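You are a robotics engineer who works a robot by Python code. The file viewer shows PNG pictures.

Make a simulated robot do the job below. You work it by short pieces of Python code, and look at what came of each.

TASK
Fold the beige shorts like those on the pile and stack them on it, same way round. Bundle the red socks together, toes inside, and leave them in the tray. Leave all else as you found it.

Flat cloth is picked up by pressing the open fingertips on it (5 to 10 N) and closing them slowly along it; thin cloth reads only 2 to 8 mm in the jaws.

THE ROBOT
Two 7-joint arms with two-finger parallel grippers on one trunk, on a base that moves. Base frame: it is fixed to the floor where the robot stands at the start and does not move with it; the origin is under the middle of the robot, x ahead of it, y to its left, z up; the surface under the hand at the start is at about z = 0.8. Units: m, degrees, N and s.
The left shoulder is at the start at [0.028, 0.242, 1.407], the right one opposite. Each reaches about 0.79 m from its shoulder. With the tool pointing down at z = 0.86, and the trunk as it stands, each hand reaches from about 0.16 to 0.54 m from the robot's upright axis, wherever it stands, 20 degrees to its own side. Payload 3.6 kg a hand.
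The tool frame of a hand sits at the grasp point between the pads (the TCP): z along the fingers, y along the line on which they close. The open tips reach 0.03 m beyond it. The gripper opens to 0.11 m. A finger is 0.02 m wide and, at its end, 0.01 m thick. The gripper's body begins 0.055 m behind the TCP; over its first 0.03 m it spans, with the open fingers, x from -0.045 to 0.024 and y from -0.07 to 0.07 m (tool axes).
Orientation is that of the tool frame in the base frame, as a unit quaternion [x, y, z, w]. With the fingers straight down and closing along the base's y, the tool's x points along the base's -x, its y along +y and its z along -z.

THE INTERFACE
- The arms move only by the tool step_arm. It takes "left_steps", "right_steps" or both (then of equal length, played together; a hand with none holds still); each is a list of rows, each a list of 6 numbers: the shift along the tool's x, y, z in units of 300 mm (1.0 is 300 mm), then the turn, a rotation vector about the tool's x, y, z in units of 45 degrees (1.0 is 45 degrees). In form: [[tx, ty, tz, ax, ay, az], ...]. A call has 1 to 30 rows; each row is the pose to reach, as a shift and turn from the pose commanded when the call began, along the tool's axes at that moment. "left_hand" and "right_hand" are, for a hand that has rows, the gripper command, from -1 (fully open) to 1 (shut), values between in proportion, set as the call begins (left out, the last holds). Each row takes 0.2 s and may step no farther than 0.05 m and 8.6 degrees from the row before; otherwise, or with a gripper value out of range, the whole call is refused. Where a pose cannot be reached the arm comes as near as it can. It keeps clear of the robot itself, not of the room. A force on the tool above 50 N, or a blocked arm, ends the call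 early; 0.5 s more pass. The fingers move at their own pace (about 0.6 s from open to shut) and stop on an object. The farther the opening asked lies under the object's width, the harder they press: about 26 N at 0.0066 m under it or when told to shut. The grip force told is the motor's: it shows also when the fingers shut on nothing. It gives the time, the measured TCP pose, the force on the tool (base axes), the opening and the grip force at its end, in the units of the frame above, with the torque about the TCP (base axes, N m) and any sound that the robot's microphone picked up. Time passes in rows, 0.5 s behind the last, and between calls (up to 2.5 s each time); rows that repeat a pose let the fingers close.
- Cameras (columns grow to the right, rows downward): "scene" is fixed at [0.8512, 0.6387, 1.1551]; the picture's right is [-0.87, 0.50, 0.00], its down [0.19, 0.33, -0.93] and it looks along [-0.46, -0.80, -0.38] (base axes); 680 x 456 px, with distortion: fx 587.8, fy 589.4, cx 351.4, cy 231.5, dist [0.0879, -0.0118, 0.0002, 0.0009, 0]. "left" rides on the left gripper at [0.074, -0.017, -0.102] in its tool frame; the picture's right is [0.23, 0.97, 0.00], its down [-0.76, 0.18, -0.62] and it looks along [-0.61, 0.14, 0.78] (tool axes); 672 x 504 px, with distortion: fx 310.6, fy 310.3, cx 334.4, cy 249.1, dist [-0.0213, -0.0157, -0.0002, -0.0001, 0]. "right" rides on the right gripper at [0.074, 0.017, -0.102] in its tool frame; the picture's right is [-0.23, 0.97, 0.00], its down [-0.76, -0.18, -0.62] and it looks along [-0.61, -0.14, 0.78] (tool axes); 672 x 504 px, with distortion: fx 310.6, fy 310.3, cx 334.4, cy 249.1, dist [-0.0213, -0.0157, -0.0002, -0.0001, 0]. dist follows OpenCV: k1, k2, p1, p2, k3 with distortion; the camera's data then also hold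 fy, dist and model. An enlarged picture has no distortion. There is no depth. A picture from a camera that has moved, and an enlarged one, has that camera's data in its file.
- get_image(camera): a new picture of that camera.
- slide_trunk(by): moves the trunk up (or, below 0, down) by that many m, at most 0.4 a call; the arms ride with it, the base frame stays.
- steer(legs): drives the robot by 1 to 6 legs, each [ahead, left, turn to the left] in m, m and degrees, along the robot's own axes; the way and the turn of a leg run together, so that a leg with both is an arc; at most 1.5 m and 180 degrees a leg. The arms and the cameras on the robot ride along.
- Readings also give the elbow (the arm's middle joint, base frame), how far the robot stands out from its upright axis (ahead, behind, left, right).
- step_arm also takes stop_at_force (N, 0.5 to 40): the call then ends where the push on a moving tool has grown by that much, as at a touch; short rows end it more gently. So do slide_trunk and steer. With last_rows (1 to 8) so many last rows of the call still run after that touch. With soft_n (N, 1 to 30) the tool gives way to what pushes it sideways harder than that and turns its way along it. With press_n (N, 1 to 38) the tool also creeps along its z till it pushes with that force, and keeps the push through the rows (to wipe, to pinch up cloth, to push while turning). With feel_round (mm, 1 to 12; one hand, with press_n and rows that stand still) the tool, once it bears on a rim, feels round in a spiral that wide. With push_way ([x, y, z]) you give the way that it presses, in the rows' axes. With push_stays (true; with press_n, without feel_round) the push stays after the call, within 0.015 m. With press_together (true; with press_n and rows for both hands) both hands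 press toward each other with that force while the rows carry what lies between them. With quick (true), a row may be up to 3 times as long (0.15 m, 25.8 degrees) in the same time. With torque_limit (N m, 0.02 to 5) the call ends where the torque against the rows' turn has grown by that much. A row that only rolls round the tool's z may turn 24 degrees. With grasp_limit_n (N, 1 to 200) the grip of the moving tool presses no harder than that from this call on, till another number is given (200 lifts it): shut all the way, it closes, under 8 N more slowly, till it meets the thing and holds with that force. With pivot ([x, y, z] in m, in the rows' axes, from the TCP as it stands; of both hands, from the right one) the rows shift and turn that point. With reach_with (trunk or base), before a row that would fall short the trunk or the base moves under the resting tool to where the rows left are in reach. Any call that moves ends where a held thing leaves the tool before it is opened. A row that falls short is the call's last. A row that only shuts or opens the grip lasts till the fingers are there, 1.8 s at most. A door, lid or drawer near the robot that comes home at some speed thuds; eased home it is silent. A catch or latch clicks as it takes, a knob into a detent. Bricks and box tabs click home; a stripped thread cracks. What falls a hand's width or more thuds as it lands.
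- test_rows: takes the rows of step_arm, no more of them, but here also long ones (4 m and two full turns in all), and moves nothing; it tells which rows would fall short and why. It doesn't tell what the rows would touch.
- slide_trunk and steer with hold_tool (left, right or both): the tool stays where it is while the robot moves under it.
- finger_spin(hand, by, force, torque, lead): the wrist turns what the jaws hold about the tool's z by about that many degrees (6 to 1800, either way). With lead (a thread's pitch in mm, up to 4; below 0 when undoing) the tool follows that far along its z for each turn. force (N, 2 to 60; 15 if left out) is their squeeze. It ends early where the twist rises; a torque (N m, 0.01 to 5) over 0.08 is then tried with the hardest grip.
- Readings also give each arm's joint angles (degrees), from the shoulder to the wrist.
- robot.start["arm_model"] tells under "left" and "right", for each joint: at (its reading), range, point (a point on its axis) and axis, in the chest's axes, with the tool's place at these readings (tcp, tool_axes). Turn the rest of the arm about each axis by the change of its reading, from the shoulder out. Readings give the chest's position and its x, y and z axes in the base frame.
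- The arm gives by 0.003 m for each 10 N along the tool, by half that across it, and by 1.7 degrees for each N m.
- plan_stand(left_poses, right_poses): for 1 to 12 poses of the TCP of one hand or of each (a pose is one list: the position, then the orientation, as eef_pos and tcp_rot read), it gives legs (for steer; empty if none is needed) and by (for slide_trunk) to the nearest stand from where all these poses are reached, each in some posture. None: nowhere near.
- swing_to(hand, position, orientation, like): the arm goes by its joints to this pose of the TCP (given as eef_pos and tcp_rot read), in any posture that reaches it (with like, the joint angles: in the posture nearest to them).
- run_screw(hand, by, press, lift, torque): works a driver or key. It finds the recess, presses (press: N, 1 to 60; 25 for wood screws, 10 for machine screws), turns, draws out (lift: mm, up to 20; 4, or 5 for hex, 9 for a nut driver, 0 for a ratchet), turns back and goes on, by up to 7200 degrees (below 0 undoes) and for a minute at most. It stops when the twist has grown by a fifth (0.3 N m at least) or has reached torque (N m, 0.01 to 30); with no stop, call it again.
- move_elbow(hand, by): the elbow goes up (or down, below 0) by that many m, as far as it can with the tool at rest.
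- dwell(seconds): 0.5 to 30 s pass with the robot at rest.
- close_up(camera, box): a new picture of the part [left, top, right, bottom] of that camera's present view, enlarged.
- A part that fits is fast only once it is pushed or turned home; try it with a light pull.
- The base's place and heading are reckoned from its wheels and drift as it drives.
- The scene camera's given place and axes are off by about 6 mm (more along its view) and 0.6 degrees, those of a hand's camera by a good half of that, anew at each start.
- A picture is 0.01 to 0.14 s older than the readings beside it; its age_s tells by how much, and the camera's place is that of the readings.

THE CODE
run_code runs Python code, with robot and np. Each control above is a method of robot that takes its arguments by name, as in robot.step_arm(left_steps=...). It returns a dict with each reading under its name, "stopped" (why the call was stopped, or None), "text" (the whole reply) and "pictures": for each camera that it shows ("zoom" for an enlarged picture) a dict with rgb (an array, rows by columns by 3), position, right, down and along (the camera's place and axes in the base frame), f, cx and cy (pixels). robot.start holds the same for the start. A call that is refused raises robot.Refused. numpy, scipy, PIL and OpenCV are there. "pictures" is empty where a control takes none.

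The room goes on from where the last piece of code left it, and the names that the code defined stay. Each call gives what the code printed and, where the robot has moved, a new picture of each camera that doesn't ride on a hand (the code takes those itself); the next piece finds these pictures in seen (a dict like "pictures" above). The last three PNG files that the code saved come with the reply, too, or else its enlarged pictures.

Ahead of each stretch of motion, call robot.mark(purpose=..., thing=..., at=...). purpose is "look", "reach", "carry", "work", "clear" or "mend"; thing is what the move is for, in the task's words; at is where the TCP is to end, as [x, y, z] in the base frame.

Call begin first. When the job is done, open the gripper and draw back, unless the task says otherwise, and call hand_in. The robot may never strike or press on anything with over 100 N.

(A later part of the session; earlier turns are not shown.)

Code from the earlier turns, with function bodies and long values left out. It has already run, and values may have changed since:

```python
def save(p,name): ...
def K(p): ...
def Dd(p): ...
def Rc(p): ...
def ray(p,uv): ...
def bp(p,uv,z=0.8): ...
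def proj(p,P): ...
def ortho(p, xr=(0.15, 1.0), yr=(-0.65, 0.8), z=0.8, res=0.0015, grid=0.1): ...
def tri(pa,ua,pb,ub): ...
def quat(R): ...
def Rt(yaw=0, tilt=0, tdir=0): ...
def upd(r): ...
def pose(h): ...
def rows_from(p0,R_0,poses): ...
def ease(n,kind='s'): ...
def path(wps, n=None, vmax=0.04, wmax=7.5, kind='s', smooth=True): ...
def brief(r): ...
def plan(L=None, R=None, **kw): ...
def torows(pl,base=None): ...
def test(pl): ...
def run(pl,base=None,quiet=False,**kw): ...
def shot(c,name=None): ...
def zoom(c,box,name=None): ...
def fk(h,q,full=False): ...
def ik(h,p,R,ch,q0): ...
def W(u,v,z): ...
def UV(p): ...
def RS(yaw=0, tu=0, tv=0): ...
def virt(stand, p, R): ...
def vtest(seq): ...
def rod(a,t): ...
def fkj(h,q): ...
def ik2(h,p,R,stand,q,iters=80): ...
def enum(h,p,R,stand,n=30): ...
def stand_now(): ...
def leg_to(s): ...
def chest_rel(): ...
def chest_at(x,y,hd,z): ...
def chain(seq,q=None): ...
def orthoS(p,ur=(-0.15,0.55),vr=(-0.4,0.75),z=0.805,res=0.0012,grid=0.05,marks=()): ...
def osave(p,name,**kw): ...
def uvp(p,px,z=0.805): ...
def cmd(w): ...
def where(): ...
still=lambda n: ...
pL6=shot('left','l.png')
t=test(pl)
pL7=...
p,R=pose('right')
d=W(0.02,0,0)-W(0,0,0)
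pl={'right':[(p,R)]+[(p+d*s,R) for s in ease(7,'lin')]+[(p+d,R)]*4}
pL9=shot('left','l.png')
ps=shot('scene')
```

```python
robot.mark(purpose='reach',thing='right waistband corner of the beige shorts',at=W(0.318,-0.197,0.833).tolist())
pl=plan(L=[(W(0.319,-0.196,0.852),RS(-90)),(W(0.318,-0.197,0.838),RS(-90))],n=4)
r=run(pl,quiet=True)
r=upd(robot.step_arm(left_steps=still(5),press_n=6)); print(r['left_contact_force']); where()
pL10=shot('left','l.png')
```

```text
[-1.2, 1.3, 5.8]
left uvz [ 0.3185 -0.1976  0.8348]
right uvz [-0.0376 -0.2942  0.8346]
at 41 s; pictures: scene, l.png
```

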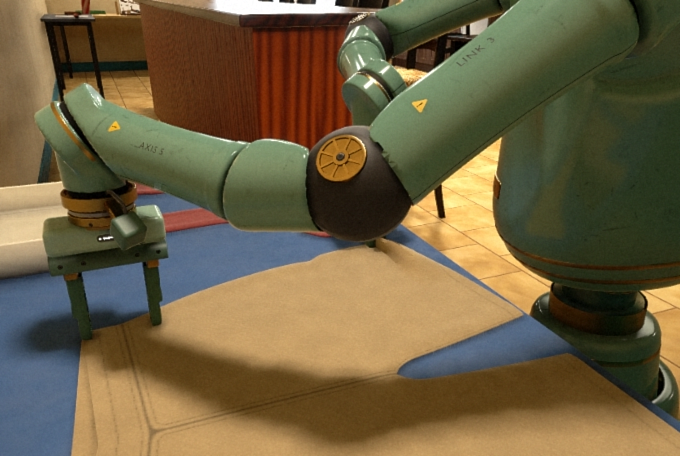

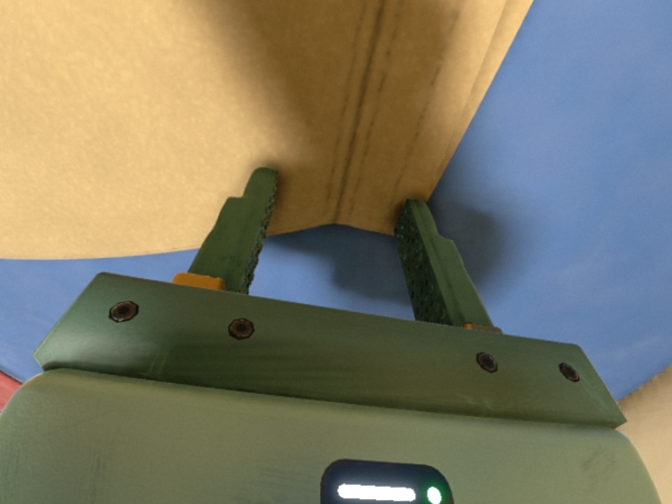

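```python
robot.mark(purpose='work',thing='pinch the right waistband corner of the beige shorts',at=W(0.318,-0.197,0.833).tolist())
p,R=pose('right'); d=W(0.03,0,0)-W(0,0,0); pl_,Rl_=pose('left')
pl={'right':[(p+d*s,R) for s in (0.5,0.85,1,1,1,1,1,1)],'left':[(pl_,Rl_)]*8}
r=run(pl,press_n=6,left_hand=1,grasp_limit_n=6); where()
pL11=shot('left','l.png'); ps=shot('scene'); osave(ps,'o2.png',ur=(-0.15,0.45),vr=(-0.4,0.3),res=0.001)
```

```text
{'clock': 44.6, 'stopped': None, 'robot x, y, heading': [0.1659, 0.148, -36.8], 'chest position': [0.2111, 0.1182, 1.1904]}
left pos [0.7861, 0.001, 0.835] F [-0.5, 1.2, 5.4] w 0.0129 g 3.5 q [57.0, 22.5, -40.1, 65.8, 83.8, -119.9, 4.0] el [0.6229, 0.24, 1.0101]
right pos [0.4511, -0.0583, 0.8347] F [-0.6, -0.2, 6.4] w 0.0059 g 8.3 q [77.3, 13.2, -99.6, 107.2, 96.7, -99.1, 7.5] el [0.288, -0.2939, 1.072]
right err mm [-0.   0.1  0.1] deg 0.0
left err mm [0.  0.4 0.2] deg 0.1
left uvz [ 0.3185 -0.1972  0.835 ]
right uvz [-0.0077 -0.2941  0.8347]
at 45 s; pictures: scene, l.png, o2.png
```

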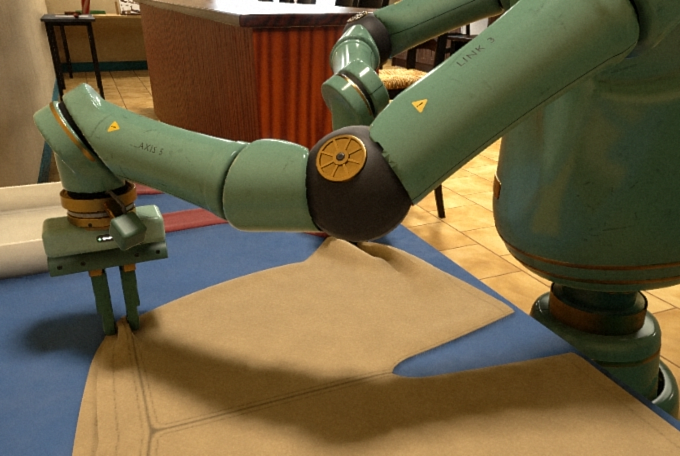

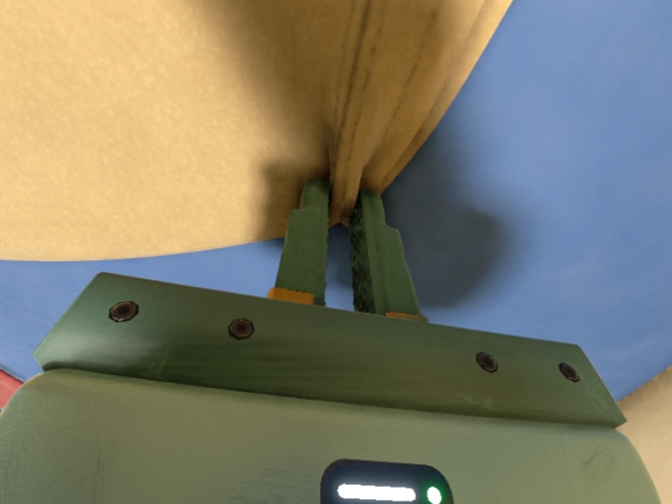

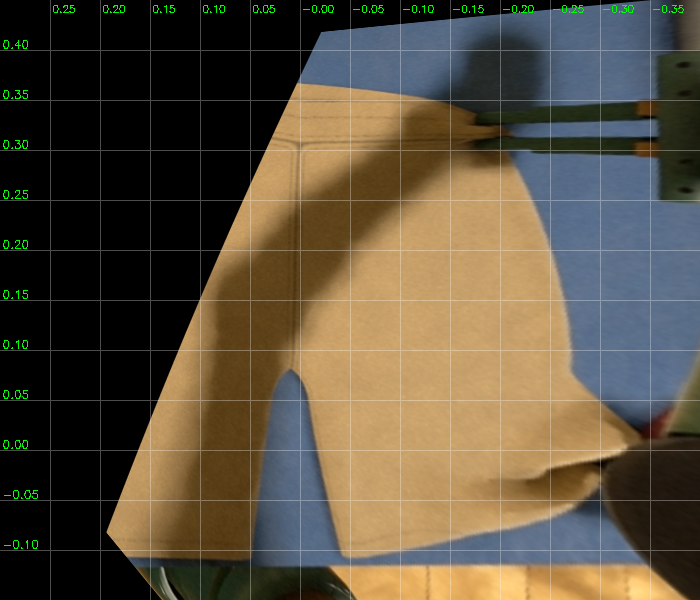

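```python
p,R=pose('right'); pl_,Rl_=pose('left')
d=W(-0.025,0,0)-W(0,0,0)
pl={'right':[(p+d*s,R) for s in (0.3,0.7,1,1,1)],'left':[(pl_,Rl_)]*5}
r=run(pl,press_n=4,left_hand=1,right_hand=1,grasp_limit_n=25); where()
pL11=shot('left','l.png'); pR11=shot('right','r.png')
```

```text
{'clock': 46.0, 'stopped': None, 'robot x, y, heading': [0.1659, 0.1479, -36.8], 'chest position': [0.2114, 0.1182, 1.1904]}
left pos [0.7864, 0.0009, 0.8351] F [-1.4, 1.6, 4.1] w 0.0101 g 24.6 q [57.3, 22.3, -40.2, 65.4, 84.0, -120.2, 4.0] el [0.623, 0.2389, 1.01]
right pos [0.4266, -0.0555, 0.8347] F [1.2, 0.0, 3.6] w 0.0047 g 25.6 q [77.4, 15.2, -101.4, 112.8, 95.2, -99.5, 11.7] el [0.2801, -0.3019, 1.0719]
right err mm [ 0.3 -0.   0. ] deg 0.3
left err mm [ 0.3 -0.1  0.1] deg 0.3
left uvz [ 0.3188 -0.1973  0.8351]
right uvz [-0.0323 -0.294   0.8347]
at 46 s; pictures: scene, l.png, r.png
```

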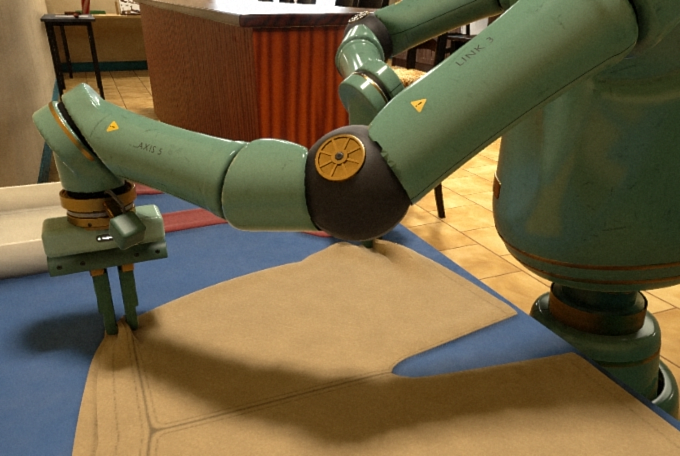

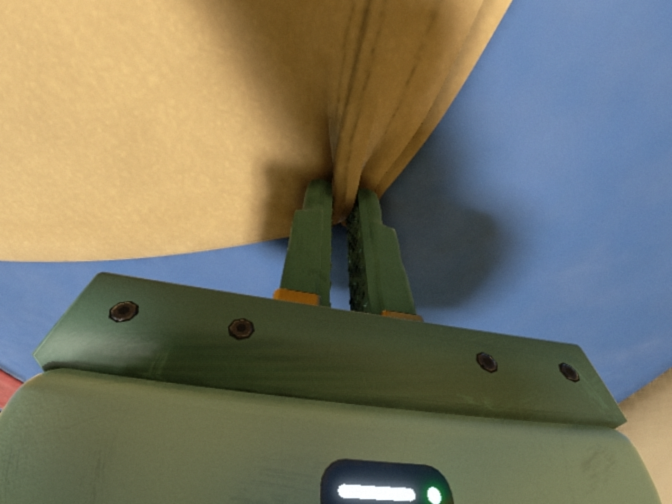

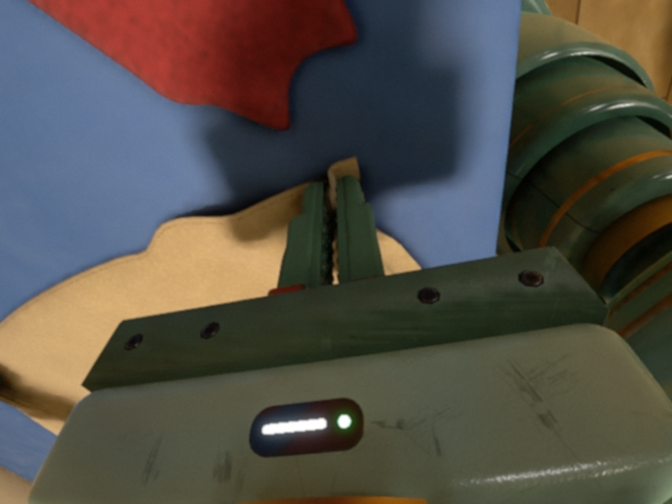

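```python
A=stand_now(); print(A)
A2=(A[0]+0.014,A[1]+0.30,A[2],A[3])
for B in [(-0.31,0.23,-12,A[3]),(-0.315,0.27,-16,A[3]),(-0.32,0.30,-20,A[3])]:
    seq=[(A,(W(0.321,-0.16,0.91),RS(-90,0,-10)),(W(-0.036,-0.185,1.01),RS(90))),
     (B,(W(0.335,0.14,0.91),RS(-90,0,-10)),(W(-0.022,0.115,1.01),RS(90))),
     (B,(W(0.336,0.165,0.89),RS(-90,0,-20)),(W(-0.018,0.25,0.96),RS(90,0,-10))),
     (B,(W(0.337,0.20,0.845),RS(-90,0,-30)),(W(-0.015,0.33,0.845),RS(90,0,-25)))]
    print(B); r=vtest(seq)
chain(seq)
```

```text
(np.float64(-0.3143701886444863), np.float64(-0.12146853292779199), -30.299999999999997, 1.1904)
(-0.31, 0.23, -12, 1.1904)
right hand would fall short: row 4 (row 4: joint 2, 6 at its end (1 is at the shoulder); short by 0.043 m and 5.0 degrees; no clear posture reaches the last pose from here; it does with the base 0.0 m ahead and 0.1 to the left; it does with the tool turned by [14.0, -6.0, 0.0] degrees about the base axes; with reach_with the robot looks for a place from which the rows are in reach)
(-0.315, 0.27, -16, 1.1904)
right hand would fall short: row 4 (row 4: the arm would meet the other arm; short by 0.063 m and 7.0 degrees; no clear posture reaches the last pose from here; it does with the base 0.0 m ahead and 0.1 to the left; it does with the tool turned by [13.0, 5.0, -5.0] degrees about the base axes; with reach_with the robot looks for a place from which the rows are in reach)
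(-0.32, 0.3, -20, 1.1904)
left hand would fall short: row 2 (row 2: the arm is stretched; short by 0.007 m and 0.0 degrees; another posture of the arm reaches the last pose; with reach_with the robot looks for a place from which the rows are in reach)
right hand would fall short: row 4 (row 4: joint 2, 6 at its end (1 is at the shoulder); short by 0.009 m and 1.0 degrees; no clear posture reaches the last pose from here; it does with the base 0.0 m ahead and 0.1 to the left; it does with the tool turned by [-4.0, -13.0, 6.0] degrees about the base axes; with reach_with the robot looks for a place from which the rows are in reach)
1 | l [67, 43, -57, 82, 105, -106, 5] e0/0 d0.49 el[0.16, 0.11, 1.08] | r [106, -6, -93, 112, 127, -100, 28] e0/0 d0.38 el[-0.08, -0.47, 1.23]
2 | l [87, -10, -56, 7, 89, -92, -28] e4/1 d0.60 el[0.09, 0.33, 1.15] | r [108, 27, -97, 127, 126, -99, 20] e0/0 d0.32 el[-0.1, -0.16, 1.23]
3 | l [91, 12, -102, 44, -91, 70, -172] e5/71 d0.58 el[0.13, 0.43, 1.14] | r [102, -6, -100, 109, 125, -107, 39] e0/0 d0.40 el[-0.02, -0.0, 1.2]
4 | l [80, 21, -90, 48, -90, 61, -172] e1/78 d0.57 el[0.13, 0.48, 1.09] | r [72, -23, -104, 75, 119, -138, 50] e38/4 d0.51 el[-0.05, 0.1, 1.06]
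at 46 s; pictures: scene
```

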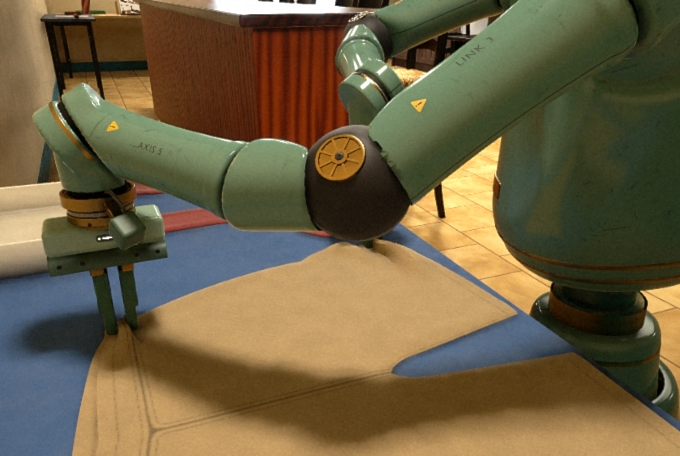

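```python
def vq(seq):
    pl={'left':[virt(s,*l) for s,l,r in seq],'right':[virt(s,*r) for s,l,r in seq]}
    return robot.test_rows(**torows(pl))['text']
for B in [(-0.31,0.25,-12),(-0.31,0.29,-16),(-0.32,0.33,-22),(-0.33,0.37,-28)]:
  B=B+(A[3],)
  for tl,tr in [((8,-15),(0,0)),((10,-20),(0,-12)),((10,-20),(8,-20))]:
    seq=[(A,(W(0.321,-0.16,0.91),RS(-90,*tl)),(W(-0.036,-0.185,1.01),RS(90))),
     (B,(W(0.335,0.14,0.91),RS(-90,*tl)),(W(-0.022,0.115,1.01),RS(90))),
     (B,(W(0.336,0.165,0.89),RS(-90,tl[0],-25)),(W(-0.018,0.25,0.96),RS(90,tr[0]/2,tr[1]/2))),
     (B,(W(0.337,0.20,0.845),RS(-90,tl[0]/2,-30)),(W(-0.015,0.34,0.845),RS(90,*tr)))]
    print(B[:3],tl,tr,[l[:130] for l in vq(seq).split('\n')])
```

```text
(-0.31, 0.25, -12) (8, -15) (0, 0) ['every row is in reach']
(-0.31, 0.25, -12) (10, -20) (0, -12) ['every row is in reach']
(-0.31, 0.25, -12) (10, -20) (8, -20) ['right hand would fall short: row 4 (row 4: joint 2 at its end (1 is at the shoulder); short by 0.012 m and 1.0 degrees; no clear p']
(-0.31, 0.29, -16) (8, -15) (0, 0) ['every row is in reach']
(-0.31, 0.29, -16) (10, -20) (0, -12) ['every row is in reach']
(-0.31, 0.29, -16) (10, -20) (8, -20) ['every row is in reach']
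(-0.32, 0.33, -22) (8, -15) (0, 0) ['every row is in reach']
(-0.32, 0.33, -22) (10, -20) (0, -12) ['every row is in reach']
(-0.32, 0.33, -22) (10, -20) (8, -20) ['every row is in reach']
(-0.33, 0.37, -28) (8, -15) (0, 0) ['every row is in reach']
(-0.33, 0.37, -28) (10, -20) (0, -12) ['every row is in reach']
(-0.33, 0.37, -28) (10, -20) (8, -20) ['every row is in reach']
at 46 s; pictures: scene
```

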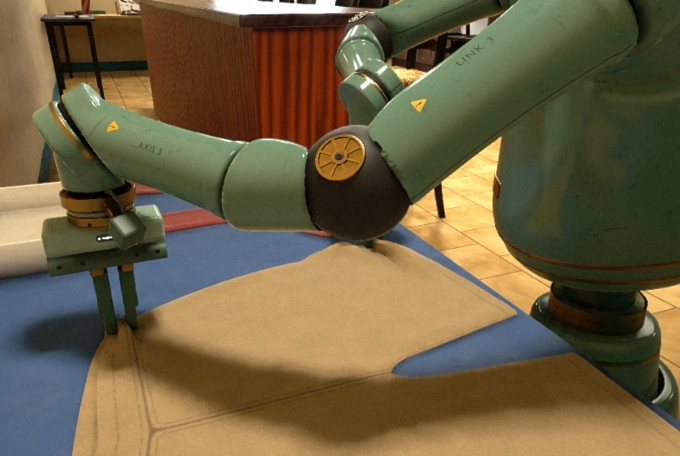

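```python
def TIP(u,v,z,R): return (W(u,v,z)-0.03*R[:,2],R)
robot.mark(purpose='work',thing='fold the beige shorts lengthwise',at=W(-0.015,0.314,0.84).tolist())
pl=plan(L=[TIP(0.32,-0.185,0.845,RS(-90,3,-6)),TIP(0.321,-0.16,0.88,RS(-90,8,-16))],R=[TIP(-0.038,-0.268,0.89,RS(90)),TIP(-0.036,-0.185,0.98,RS(90))],n=10)
t=test(pl)
if 'every row' in t['text']:
    r=run(pl); where()
    pL12=shot('left','l.png'); pR12=shot('right','r.png')
```

```text
every row is in reach
{'clock': 48.5, 'stopped': None, 'robot x, y, heading': [0.1659, 0.1479, -36.8], 'chest position': [0.2121, 0.1182, 1.1899]}
left pos [0.7895, 0.0469, 0.9064] F [-1.2, -0.3, 0.0] w 0.0097 g 24.9 q [46.8, 38.0, -28.7, 93.3, 89.8, -112.9, 3.9] el [0.623, 0.3389, 1.004]
right pos [0.4363, 0.0536, 1.0086] F [0.9, -0.2, -0.4] w 0.0047 g 25.6 q [103.7, -5.1, -91.3, 113.0, 127.1, -104.5, 30.8] el [0.363, -0.2251, 1.2162]
left err mm [-0.2  0.6 -2.1] deg 0.4
right err mm [ 1.   0.3 -1.4] deg 0.3
left uvz [ 0.3167 -0.1512  0.9064]
right uvz [-0.035  -0.1846  1.0086]
at 49 s; pictures: scene, l.png, r.png
```

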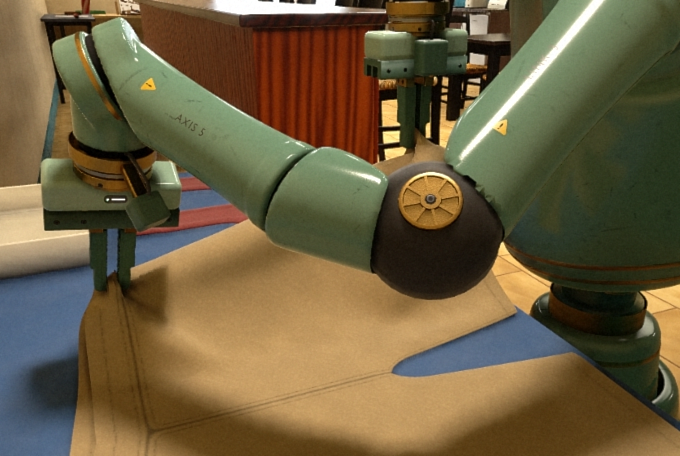

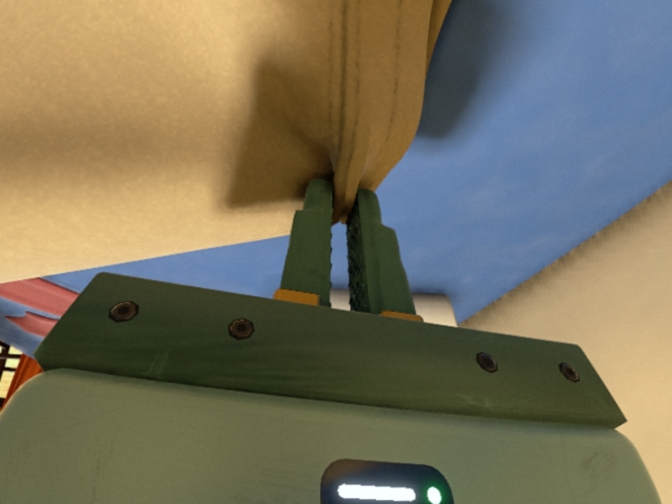

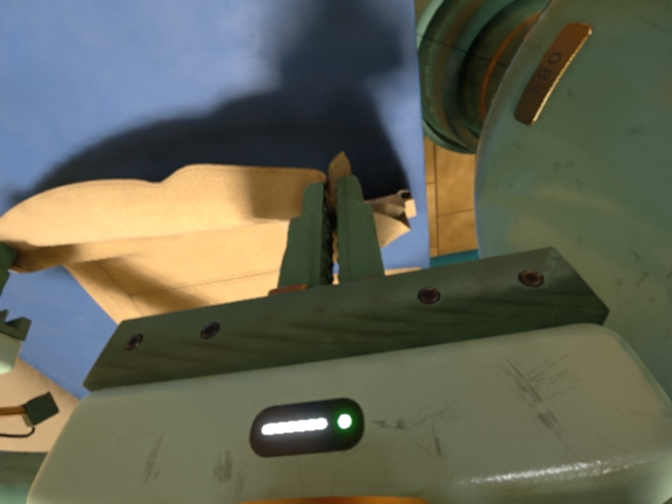

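```python
A=stand_now(); A2=(A[0]+0.012,A[1]+0.295,A[2],A[3])
lg=leg_to(A2); print(lg)
r=upd(robot.steer(legs=[lg])); brief(r); print(stand_now()); where()
pL13=shot('left','l.png'); pR13=shot('right','r.png')
```

```text
[-0.13847490241814936, 0.2607560189147779, 0.0]
{'clock': 51.9, 'stopped': None, 'robot x, y, heading': [0.2113, 0.4399, -36.5], 'chest position': [0.252, 0.4083, 1.19]}
left pos [0.8295, 0.337, 0.9068] F [-0.8, 0.4, 0.1] w 0.0097 g 24.3 q [46.9, 38.0, -28.7, 93.3, 89.8, -113.0, 3.9] el [0.663, 0.628, 1.004]
right pos [0.4759, 0.3433, 1.0082] F [0.4, 0.0, -0.2] w 0.0047 g 26.1 q [103.6, -5.0, -91.4, 113.1, 127.0, -104.5, 30.7] el [0.4021, 0.0639, 1.215]
(np.float64(-0.302317364816998), np.float64(0.17379387483483452), -30.0, 1.19)
left uvz [0.3236 0.1415 0.9068]
right uvz [-0.0285  0.1078  1.0082]
at 52 s; pictures: scene, l.png, r.png
```

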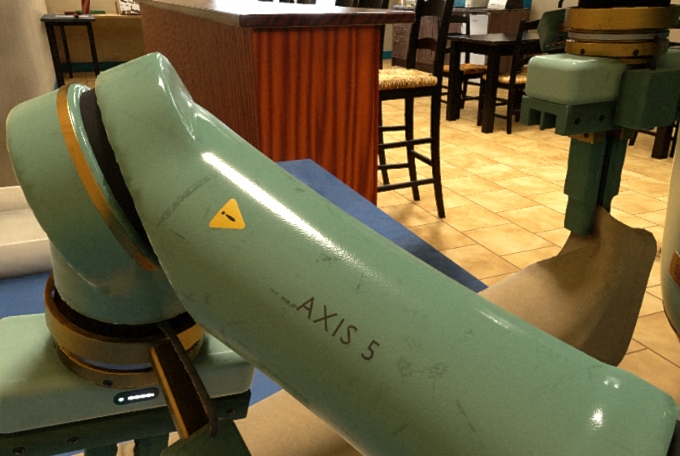

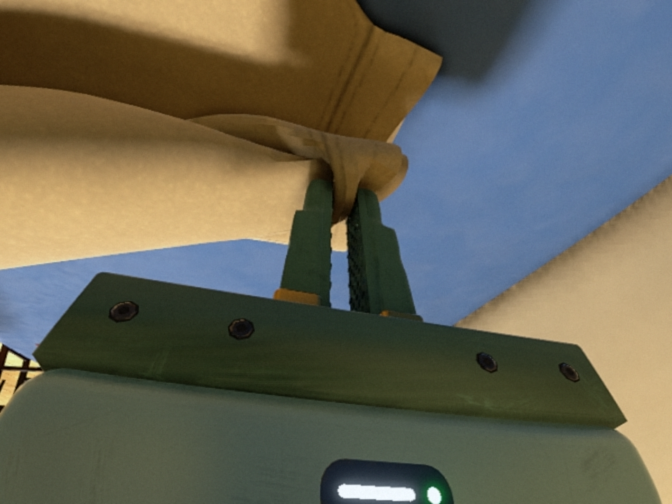

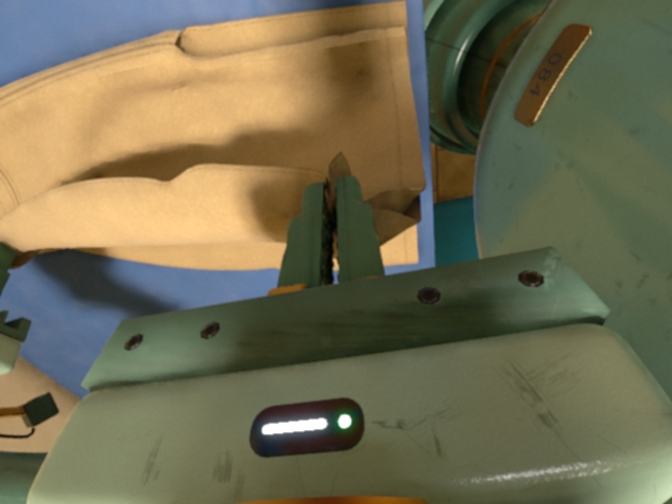

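```python
print('L waist corner',uvp(pL13,[(442,58),(375,25),(358,2),(388,140)]).tolist())
print('L hem',uvp(pR13,[(418,263),(270,270),(150,266),(405,2),(404,27),(180,32)]).tolist())
B=(-0.315,0.30,-18,A[3]); lg=leg_to(B); print(lg)
r=upd(robot.steer(legs=[lg],hold_tool='both')); brief(r); print(stand_now()); where()
pL14=shot('left','l.png'); pR14=shot('right','r.png')
```

```text
L waist corner [[0.382, 0.1779], [0.3404, 0.1849], [0.3292, 0.1925], [0.3726, 0.1215]]
L hem [[-0.0904, 0.3169], [0.1019, 0.284], [0.2556, 0.2407], [-0.1006, 0.0421], [-0.098, 0.0586], [0.0811, 0.0181]]
[-0.06303396375497347, 0.11033809479949237, 12.000000000000002]
{'clock': 55.3, 'stopped': None, 'robot x, y, heading': [0.2146, 0.5677, -24.5], 'chest position': [0.2588, 0.5436, 1.1905]}
left pos [0.8286, 0.3363, 0.9068] F [-1.1, -0.3, -0.4] w 0.0097 g 24.5 q [70.3, 0.3, -42.5, 48.4, 72.3, -98.8, -10.8] el [0.629, 0.6199, 1.06]
right pos [0.4756, 0.3428, 1.0074] F [0.6, -0.1, -0.2] w 0.0047 g 25.9 q [103.6, 31.5, -93.0, 131.3, 126.4, -105.3, 24.7] el [0.372, 0.0738, 1.212]
(np.float64(-0.3135059484128037), np.float64(0.30114592859573647), -18.0, 1.1905)
left uvz [0.3227 0.1407 0.9068]
right uvz [-0.0287  0.1072  1.0074]
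at 55 s; pictures: scene, l.png, r.png
```

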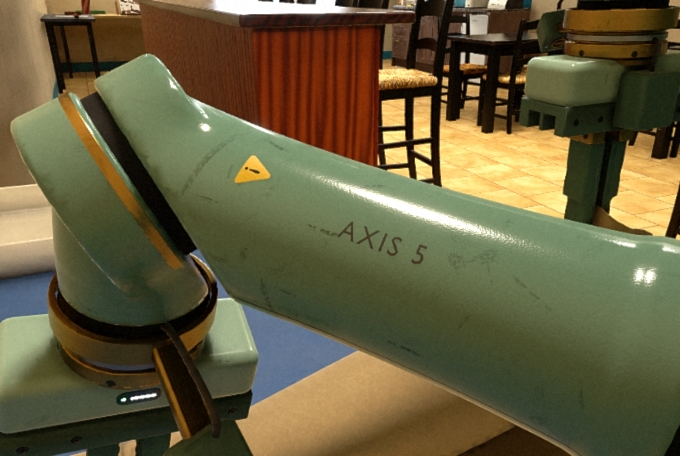

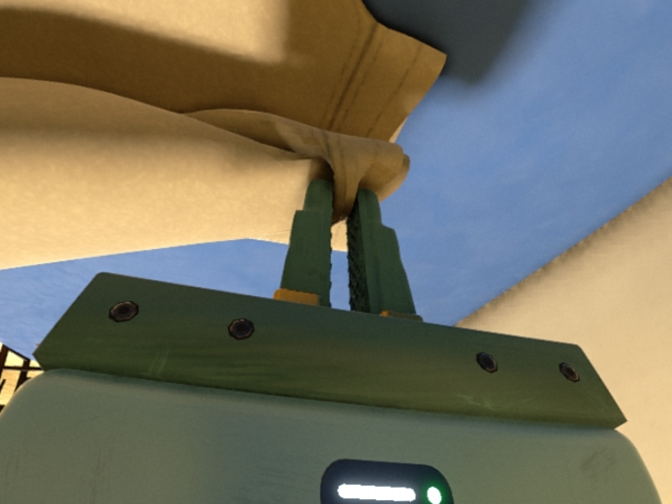

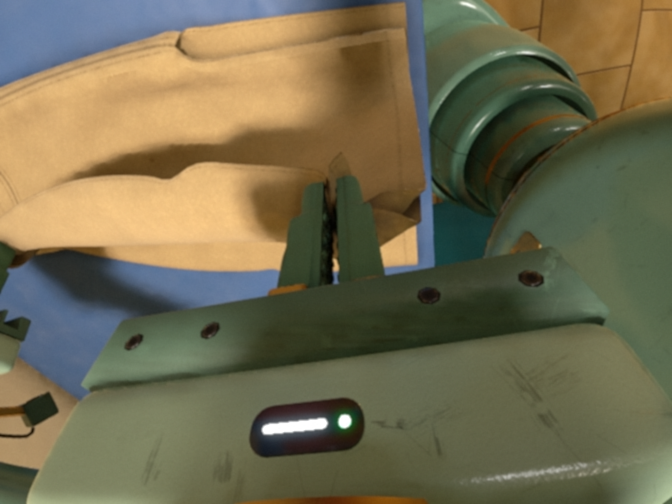

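```python
osave(pR14,'o1.png',ur=(-0.15,0.45),vr=(-0.08,0.42),res=0.0008,z=0.81)
osave(pL14,'o2.png',ur=(0.1,0.45),vr=(-0.1,0.3),res=0.0006)
zoom('left',[170,60,450,270],'z1.png')
```

```text
at 55 s; pictures: o1.png, o2.png, z1.png
```

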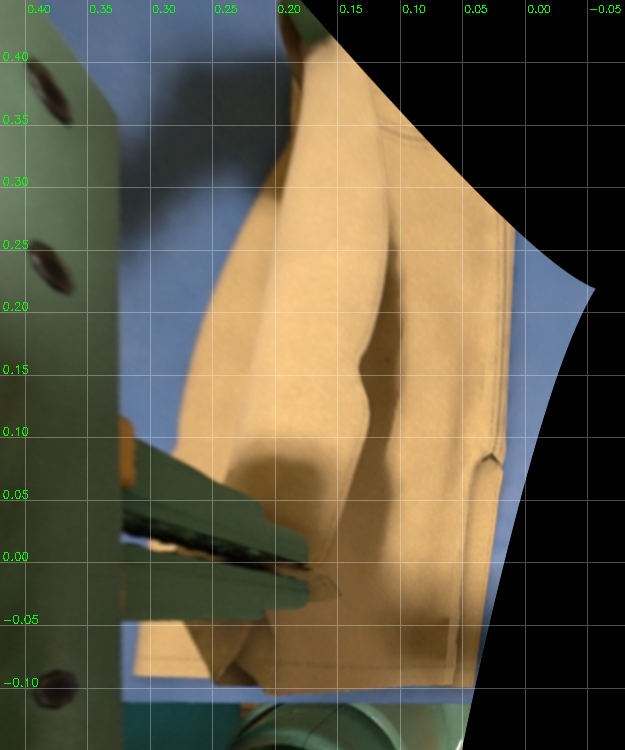

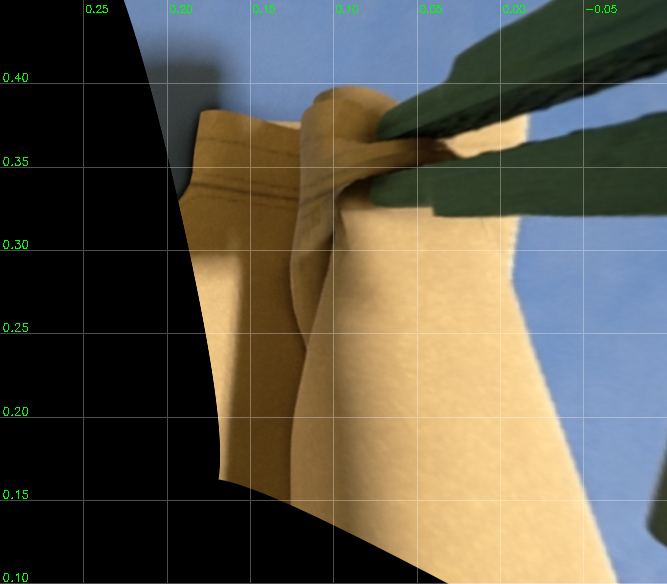

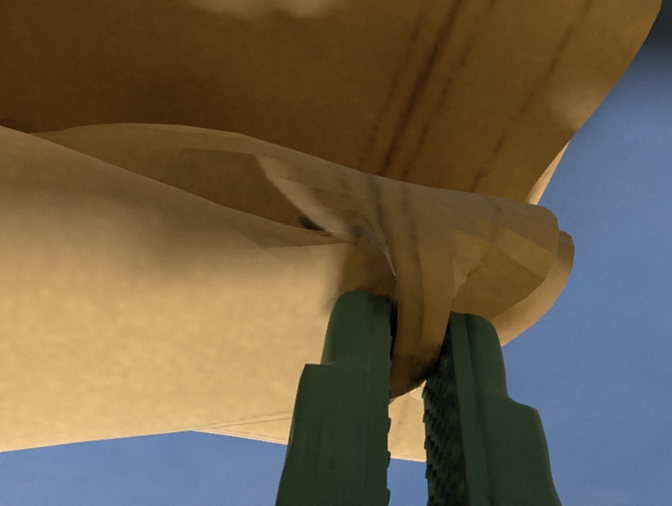

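```python
robot.mark(purpose='mend',thing='let the long fold of the beige shorts roll back to the centre seam',at=W(-0.02,0.05,1.08).tolist())
pl=plan(L=[TIP(0.328,0.095,0.915,RS(-90,10,-28)),TIP(0.328,0.05,0.93,RS(-90,12,-38))],R=[TIP(-0.024,0.085,1.035,RS(90,0,-4)),TIP(-0.022,0.045,1.055,RS(90,0,-8))],n=8)
t=test(pl)
if 'every row' in t['text']:
    r=run(pl); where()
    pL15=shot('left','l.png'); pR15=shot('right','r.png')
    osave(pR15,'o1.png',ur=(-0.15,0.45),vr=(-0.08,0.42),res=0.0008,z=0.81)
```

```text
every row is in reach
{'clock': 58.1, 'stopped': None, 'robot x, y, heading': [0.2146, 0.5676, -24.5], 'chest position': [0.2587, 0.5439, 1.1905]}
left pos [0.8183, 0.2655, 0.9532] F [-0.6, 0.3, 0.3] w 0.0097 g 24.0 q [68.4, -2.0, -37.2, 51.9, 70.7, -79.9, -19.5] el [0.621, 0.6122, 1.0529]
right pos [0.4747, 0.2856, 1.0851] F [0.8, -0.2, -0.5] w 0.0047 g 25.9 q [119.4, 37.3, -94.0, 128.5, 144.5, -115.4, 20.2] el [0.332, 0.0619, 1.2812]
left err mm [-1.6  1.1  0.2] deg 0.2
right err mm [-1.   1.3  0.4] deg 0.2
left uvz [0.3205 0.0692 0.9532]
right uvz [-0.0231  0.0503  1.0851]
at 58 s; pictures: scene, l.png, r.png, o1.png
```

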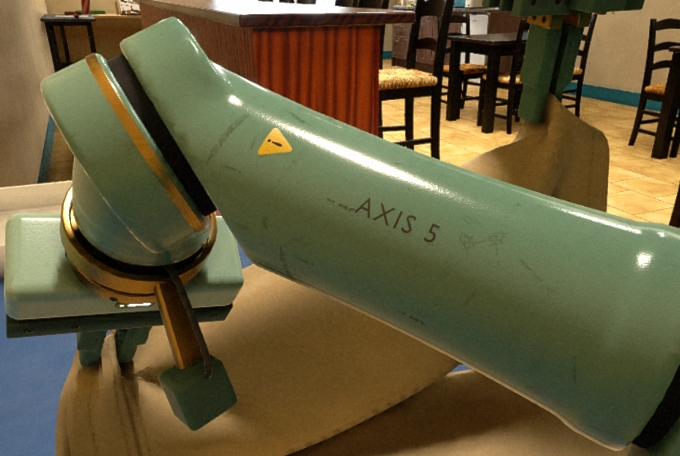

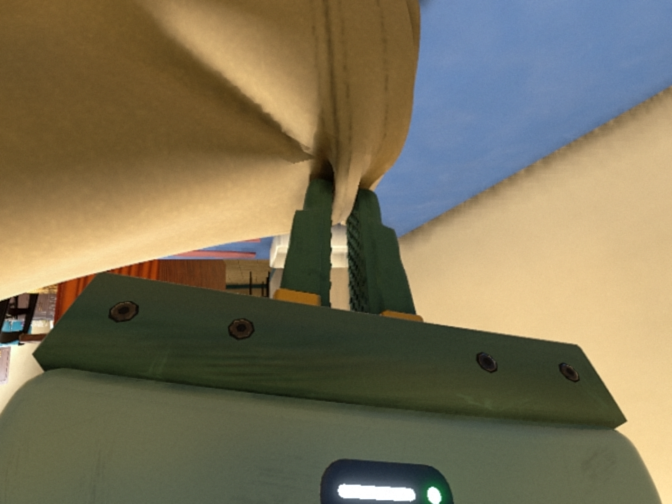

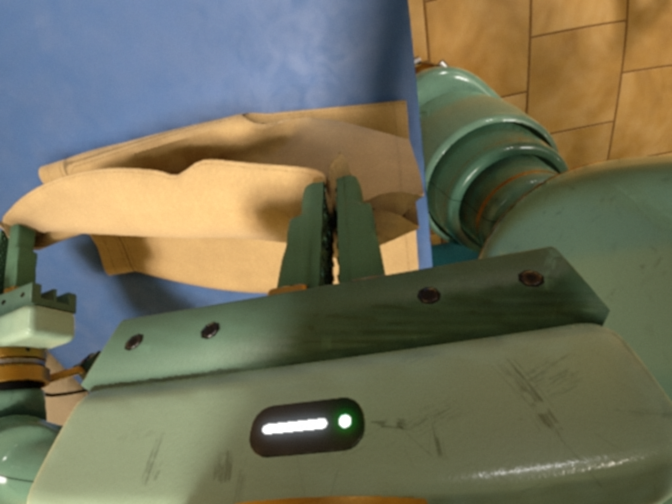

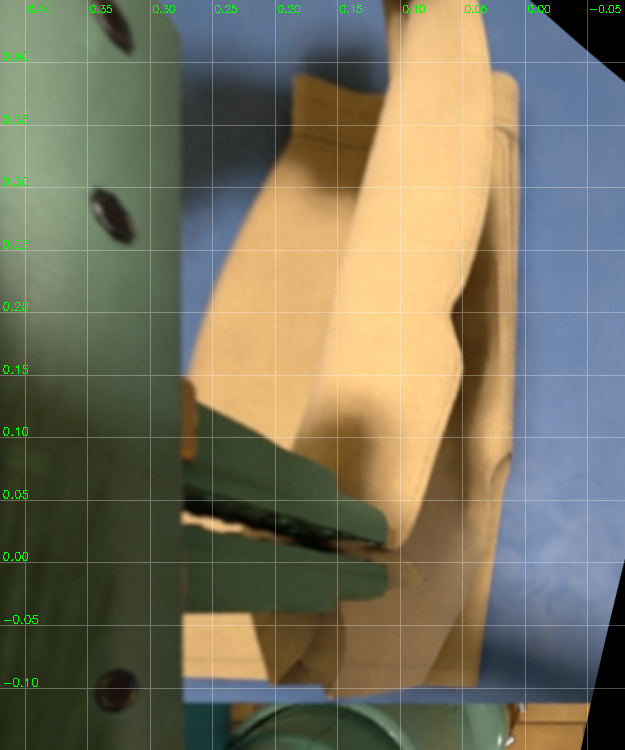

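```python
za=zoom('right',[20,90,260,270],'z1.png'); zb=zoom('right',[220,80,440,245],'z2.png'); zc=zoom('scene',[0,200,680,456],'z3.png')
```

```text
at 58 s; pictures: z1.png, z2.png, z3.png
```

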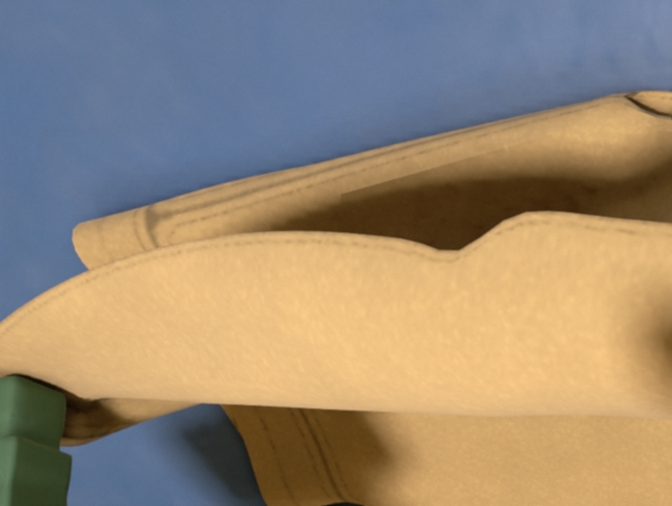

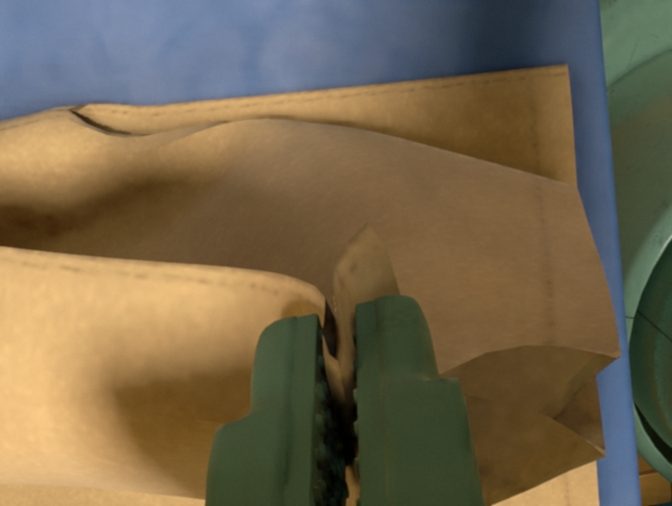

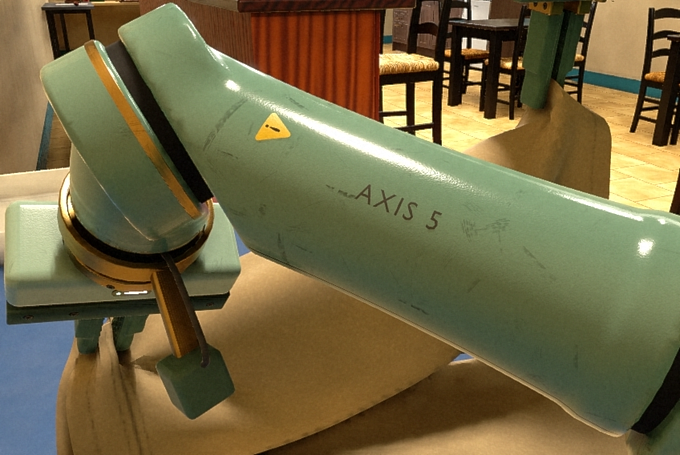

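```python
robot.mark(purpose='work',thing='fold the beige shorts lengthwise',at=W(-0.022,0.09,1.0).tolist())
pl=plan(L=[TIP(0.328,0.04,0.90,RS(-90,12,-40)),TIP(0.328,0.088,0.862,RS(-90,8,-42))],R=[TIP(-0.022,0.025,1.015,RS(90,0,-10)),TIP(-0.024,0.08,0.975,RS(90,0,-12))],n=8)
t=test(pl)
if 'every row' in t['text']:
    r=run(pl); where()
    pL16=shot('left','l.png'); pR16=shot('right','r.png')
    osave(pR16,'o1.png',ur=(-0.15,0.45),vr=(-0.08,0.42),res=0.0008,z=0.81)
```

```text
every row is in reach
{'clock': 60.5, 'stopped': None, 'robot x, y, heading': [0.2146, 0.5676, -24.5], 'chest position': [0.2586, 0.5441, 1.1915]}
left pos [0.8259, 0.304, 0.8837] F [-0.5, -0.4, 0.4] w 0.0097 g 24.8 q [60.9, 1.9, -33.6, 49.7, 75.6, -73.6, -33.3] el [0.614, 0.6399, 1.0192]
right pos [0.4776, 0.3208, 1.0046] F [0.2, -0.3, 0.2] w 0.0047 g 25.7 q [108.9, 27.1, -99.8, 129.5, 129.4, -112.4, 29.9] el [0.3862, 0.0911, 1.2381]
left err mm [-0.4  0.4 -0.3] deg 0.3
right err mm [-0.3 -0.6  0.3] deg 0.3
left uvz [0.3237 0.1083 0.8837]
right uvz [-0.0242  0.0856  1.0046]
at 61 s; pictures: scene, l.png, r.png, o1.png
```

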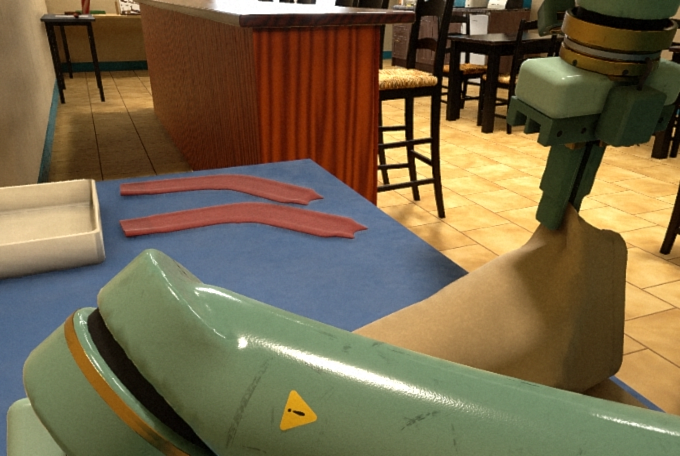

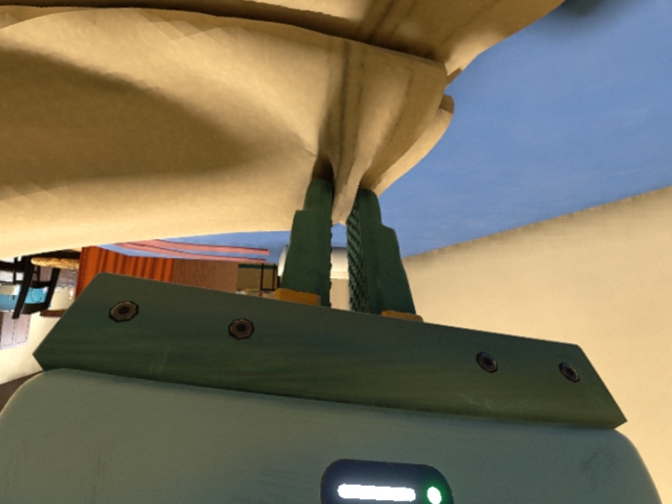

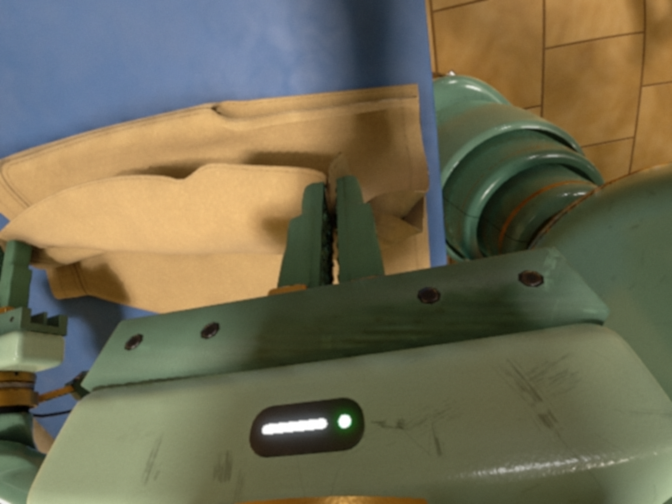

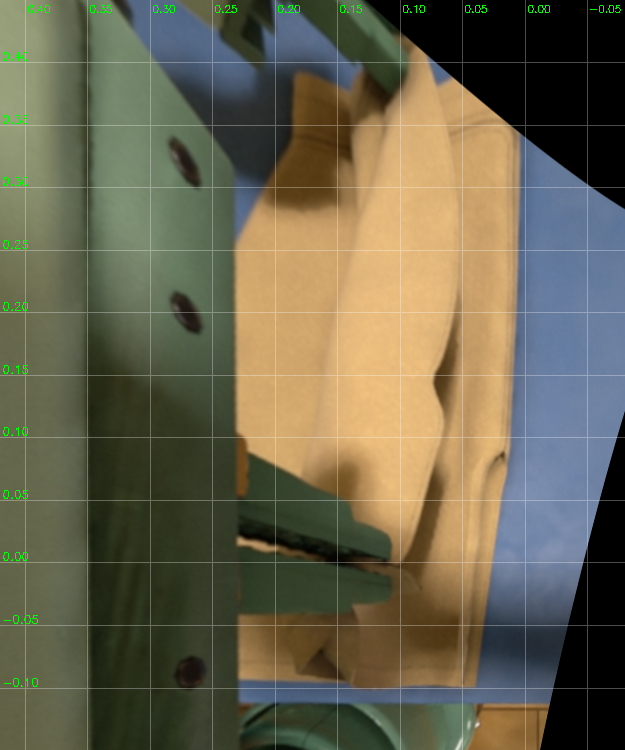

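```python
robot.mark(purpose='work',thing='fold the beige shorts lengthwise',at=W(-0.026,0.2,0.935).tolist())
pl=plan(L=[TIP(0.328,0.092,0.858,RS(-90,5,-42))],R=[TIP(-0.026,0.145,0.95,RS(90,0,-18)),TIP(-0.028,0.195,0.905,RS(90,0,-25))],n=7)
t=test(pl)
if 'every row' in t['text']:
    r=run(pl); where()
    pR17=shot('right','r0.png')
    robot.mark(purpose='clear',thing='the folded side of the beige shorts',at=W(-0.02,0.24,1.03).tolist())
    pl=plan(L=[TIP(0.328,0.11,0.90,RS(-90,5,-35)),TIP(0.32,0.15,0.98,RS(-90,5,-12))],R=[TIP(-0.028,0.22,0.945,RS(90,0,-18)),TIP(-0.01,0.2,1.02,RS(90,0,0))],n=8)
    for h in pl: pl[h]=[pose(h)]*2+pl[h]
    t=test(pl)
    if 'every row' in t['text']:
        r=run(pl,left_hand=cmd(0.06),right_hand=cmd(0.06)); where()
        pL18=shot('left','l.png'); pR18=shot('right','r.png')
```

```text
every row is in reach
{'clock': 62.8, 'stopped': None, 'robot x, y, heading': [0.2146, 0.5676, -24.5], 'chest position': [0.2589, 0.5438, 1.1904]}
left pos [0.829, 0.3069, 0.881] F [-1.2, 0.9, 0.4] w 0.0097 g 24.0 q [63.1, 1.1, -32.3, 44.7, 79.0, -76.0, -35.1] el [0.6179, 0.634, 1.0281]
right pos [0.4874, 0.4426, 0.9313] F [1.6, -0.7, 0.0] w 0.0047 g 25.6 q [105.4, -8.6, -110.6, 110.3, 130.2, -112.6, 45.6] el [0.481, 0.2571, 1.2152]
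left err mm [ 0.8 -0.6  0.8] deg 0.2
right err mm [-0.3  0.1 -0.9] deg 0.3
left uvz [0.3265 0.1116 0.881 ]
right uvz [-0.0283  0.2077  0.9313]
every row is in reach
{'clock': 66.0, 'stopped': None, 'robot x, y, heading': [0.2146, 0.5676, -24.5], 'chest position': [0.259, 0.5442, 1.19]}
left pos [0.8252, 0.3528, 1.009] F [-0.3, -0.1, 0.3] w 0.0597 g 0.0 q [80.0, 1.2, -41.3, 51.9, 88.5, -122.2, 4.3] el [0.6481, 0.6172, 1.1098]
right pos [0.5048, 0.4325, 1.0497] F [0.0, -0.1, 0.3] w 0.0601 g 0.0 q [107.3, 12.8, -87.4, 119.6, 134.8, -108.9, 33.5] el [0.4369, 0.151, 1.2369]
left err mm [ 0.2  0.5 -0.2] deg 0.1
right err mm [ 0.1 -0.3 -0.3] deg 0.2
left uvz [0.3175 0.1567 1.009 ]
right uvz [-0.0099  0.1997  1.0497]
at 66 s; pictures: scene, r0.png, l.png, r.png
```

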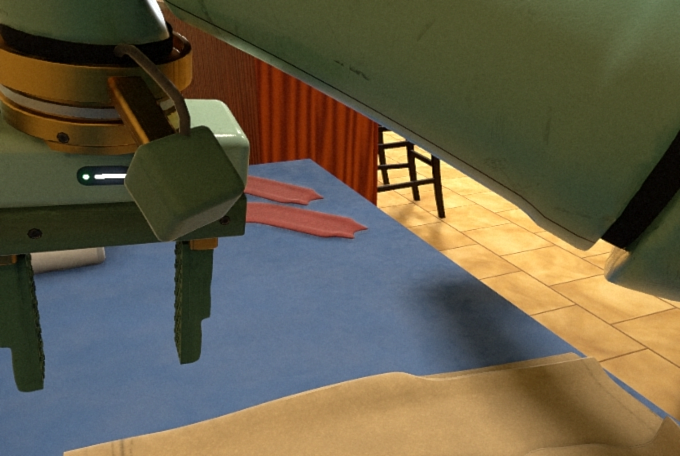

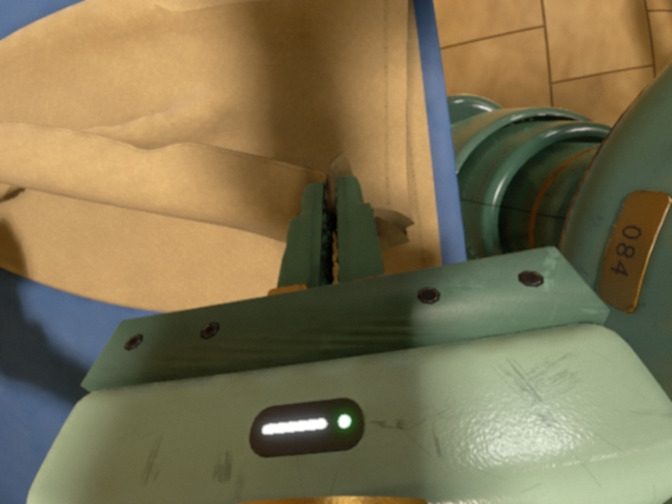

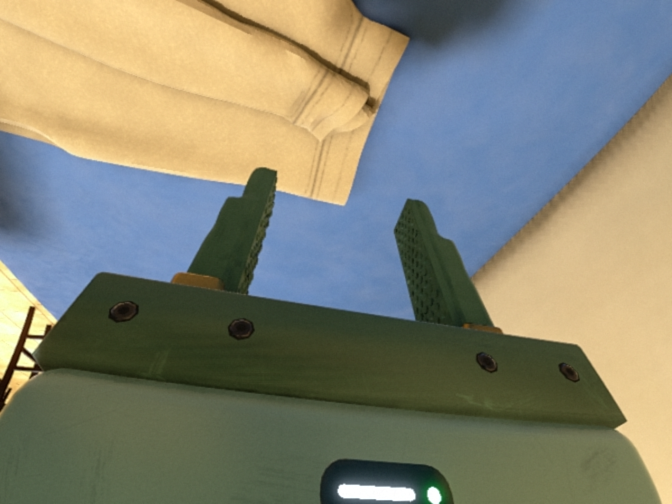

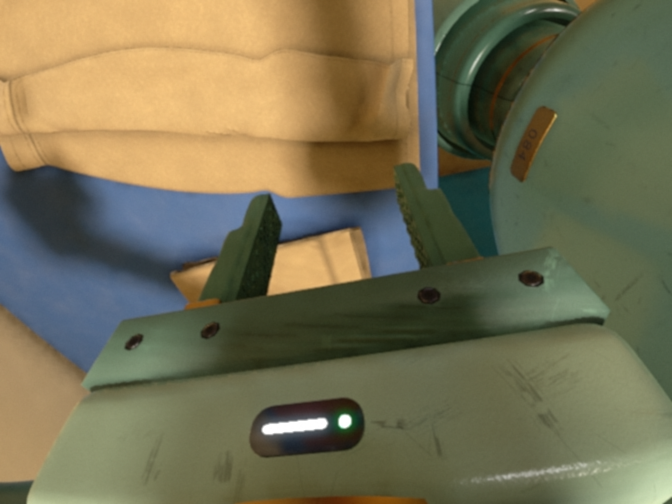

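```python
osave(pR18,'o1.png',ur=(-0.15,0.45),vr=(-0.08,0.42),res=0.0008,z=0.815)
osave(pL18,'o2.png',ur=(-0.15,0.45),vr=(-0.08,0.42),res=0.0008,z=0.815)
za=zoom('left',[240,0,440,210],'z1.png')
```

```text
at 66 s; pictures: o1.png, o2.png, z1.png
```

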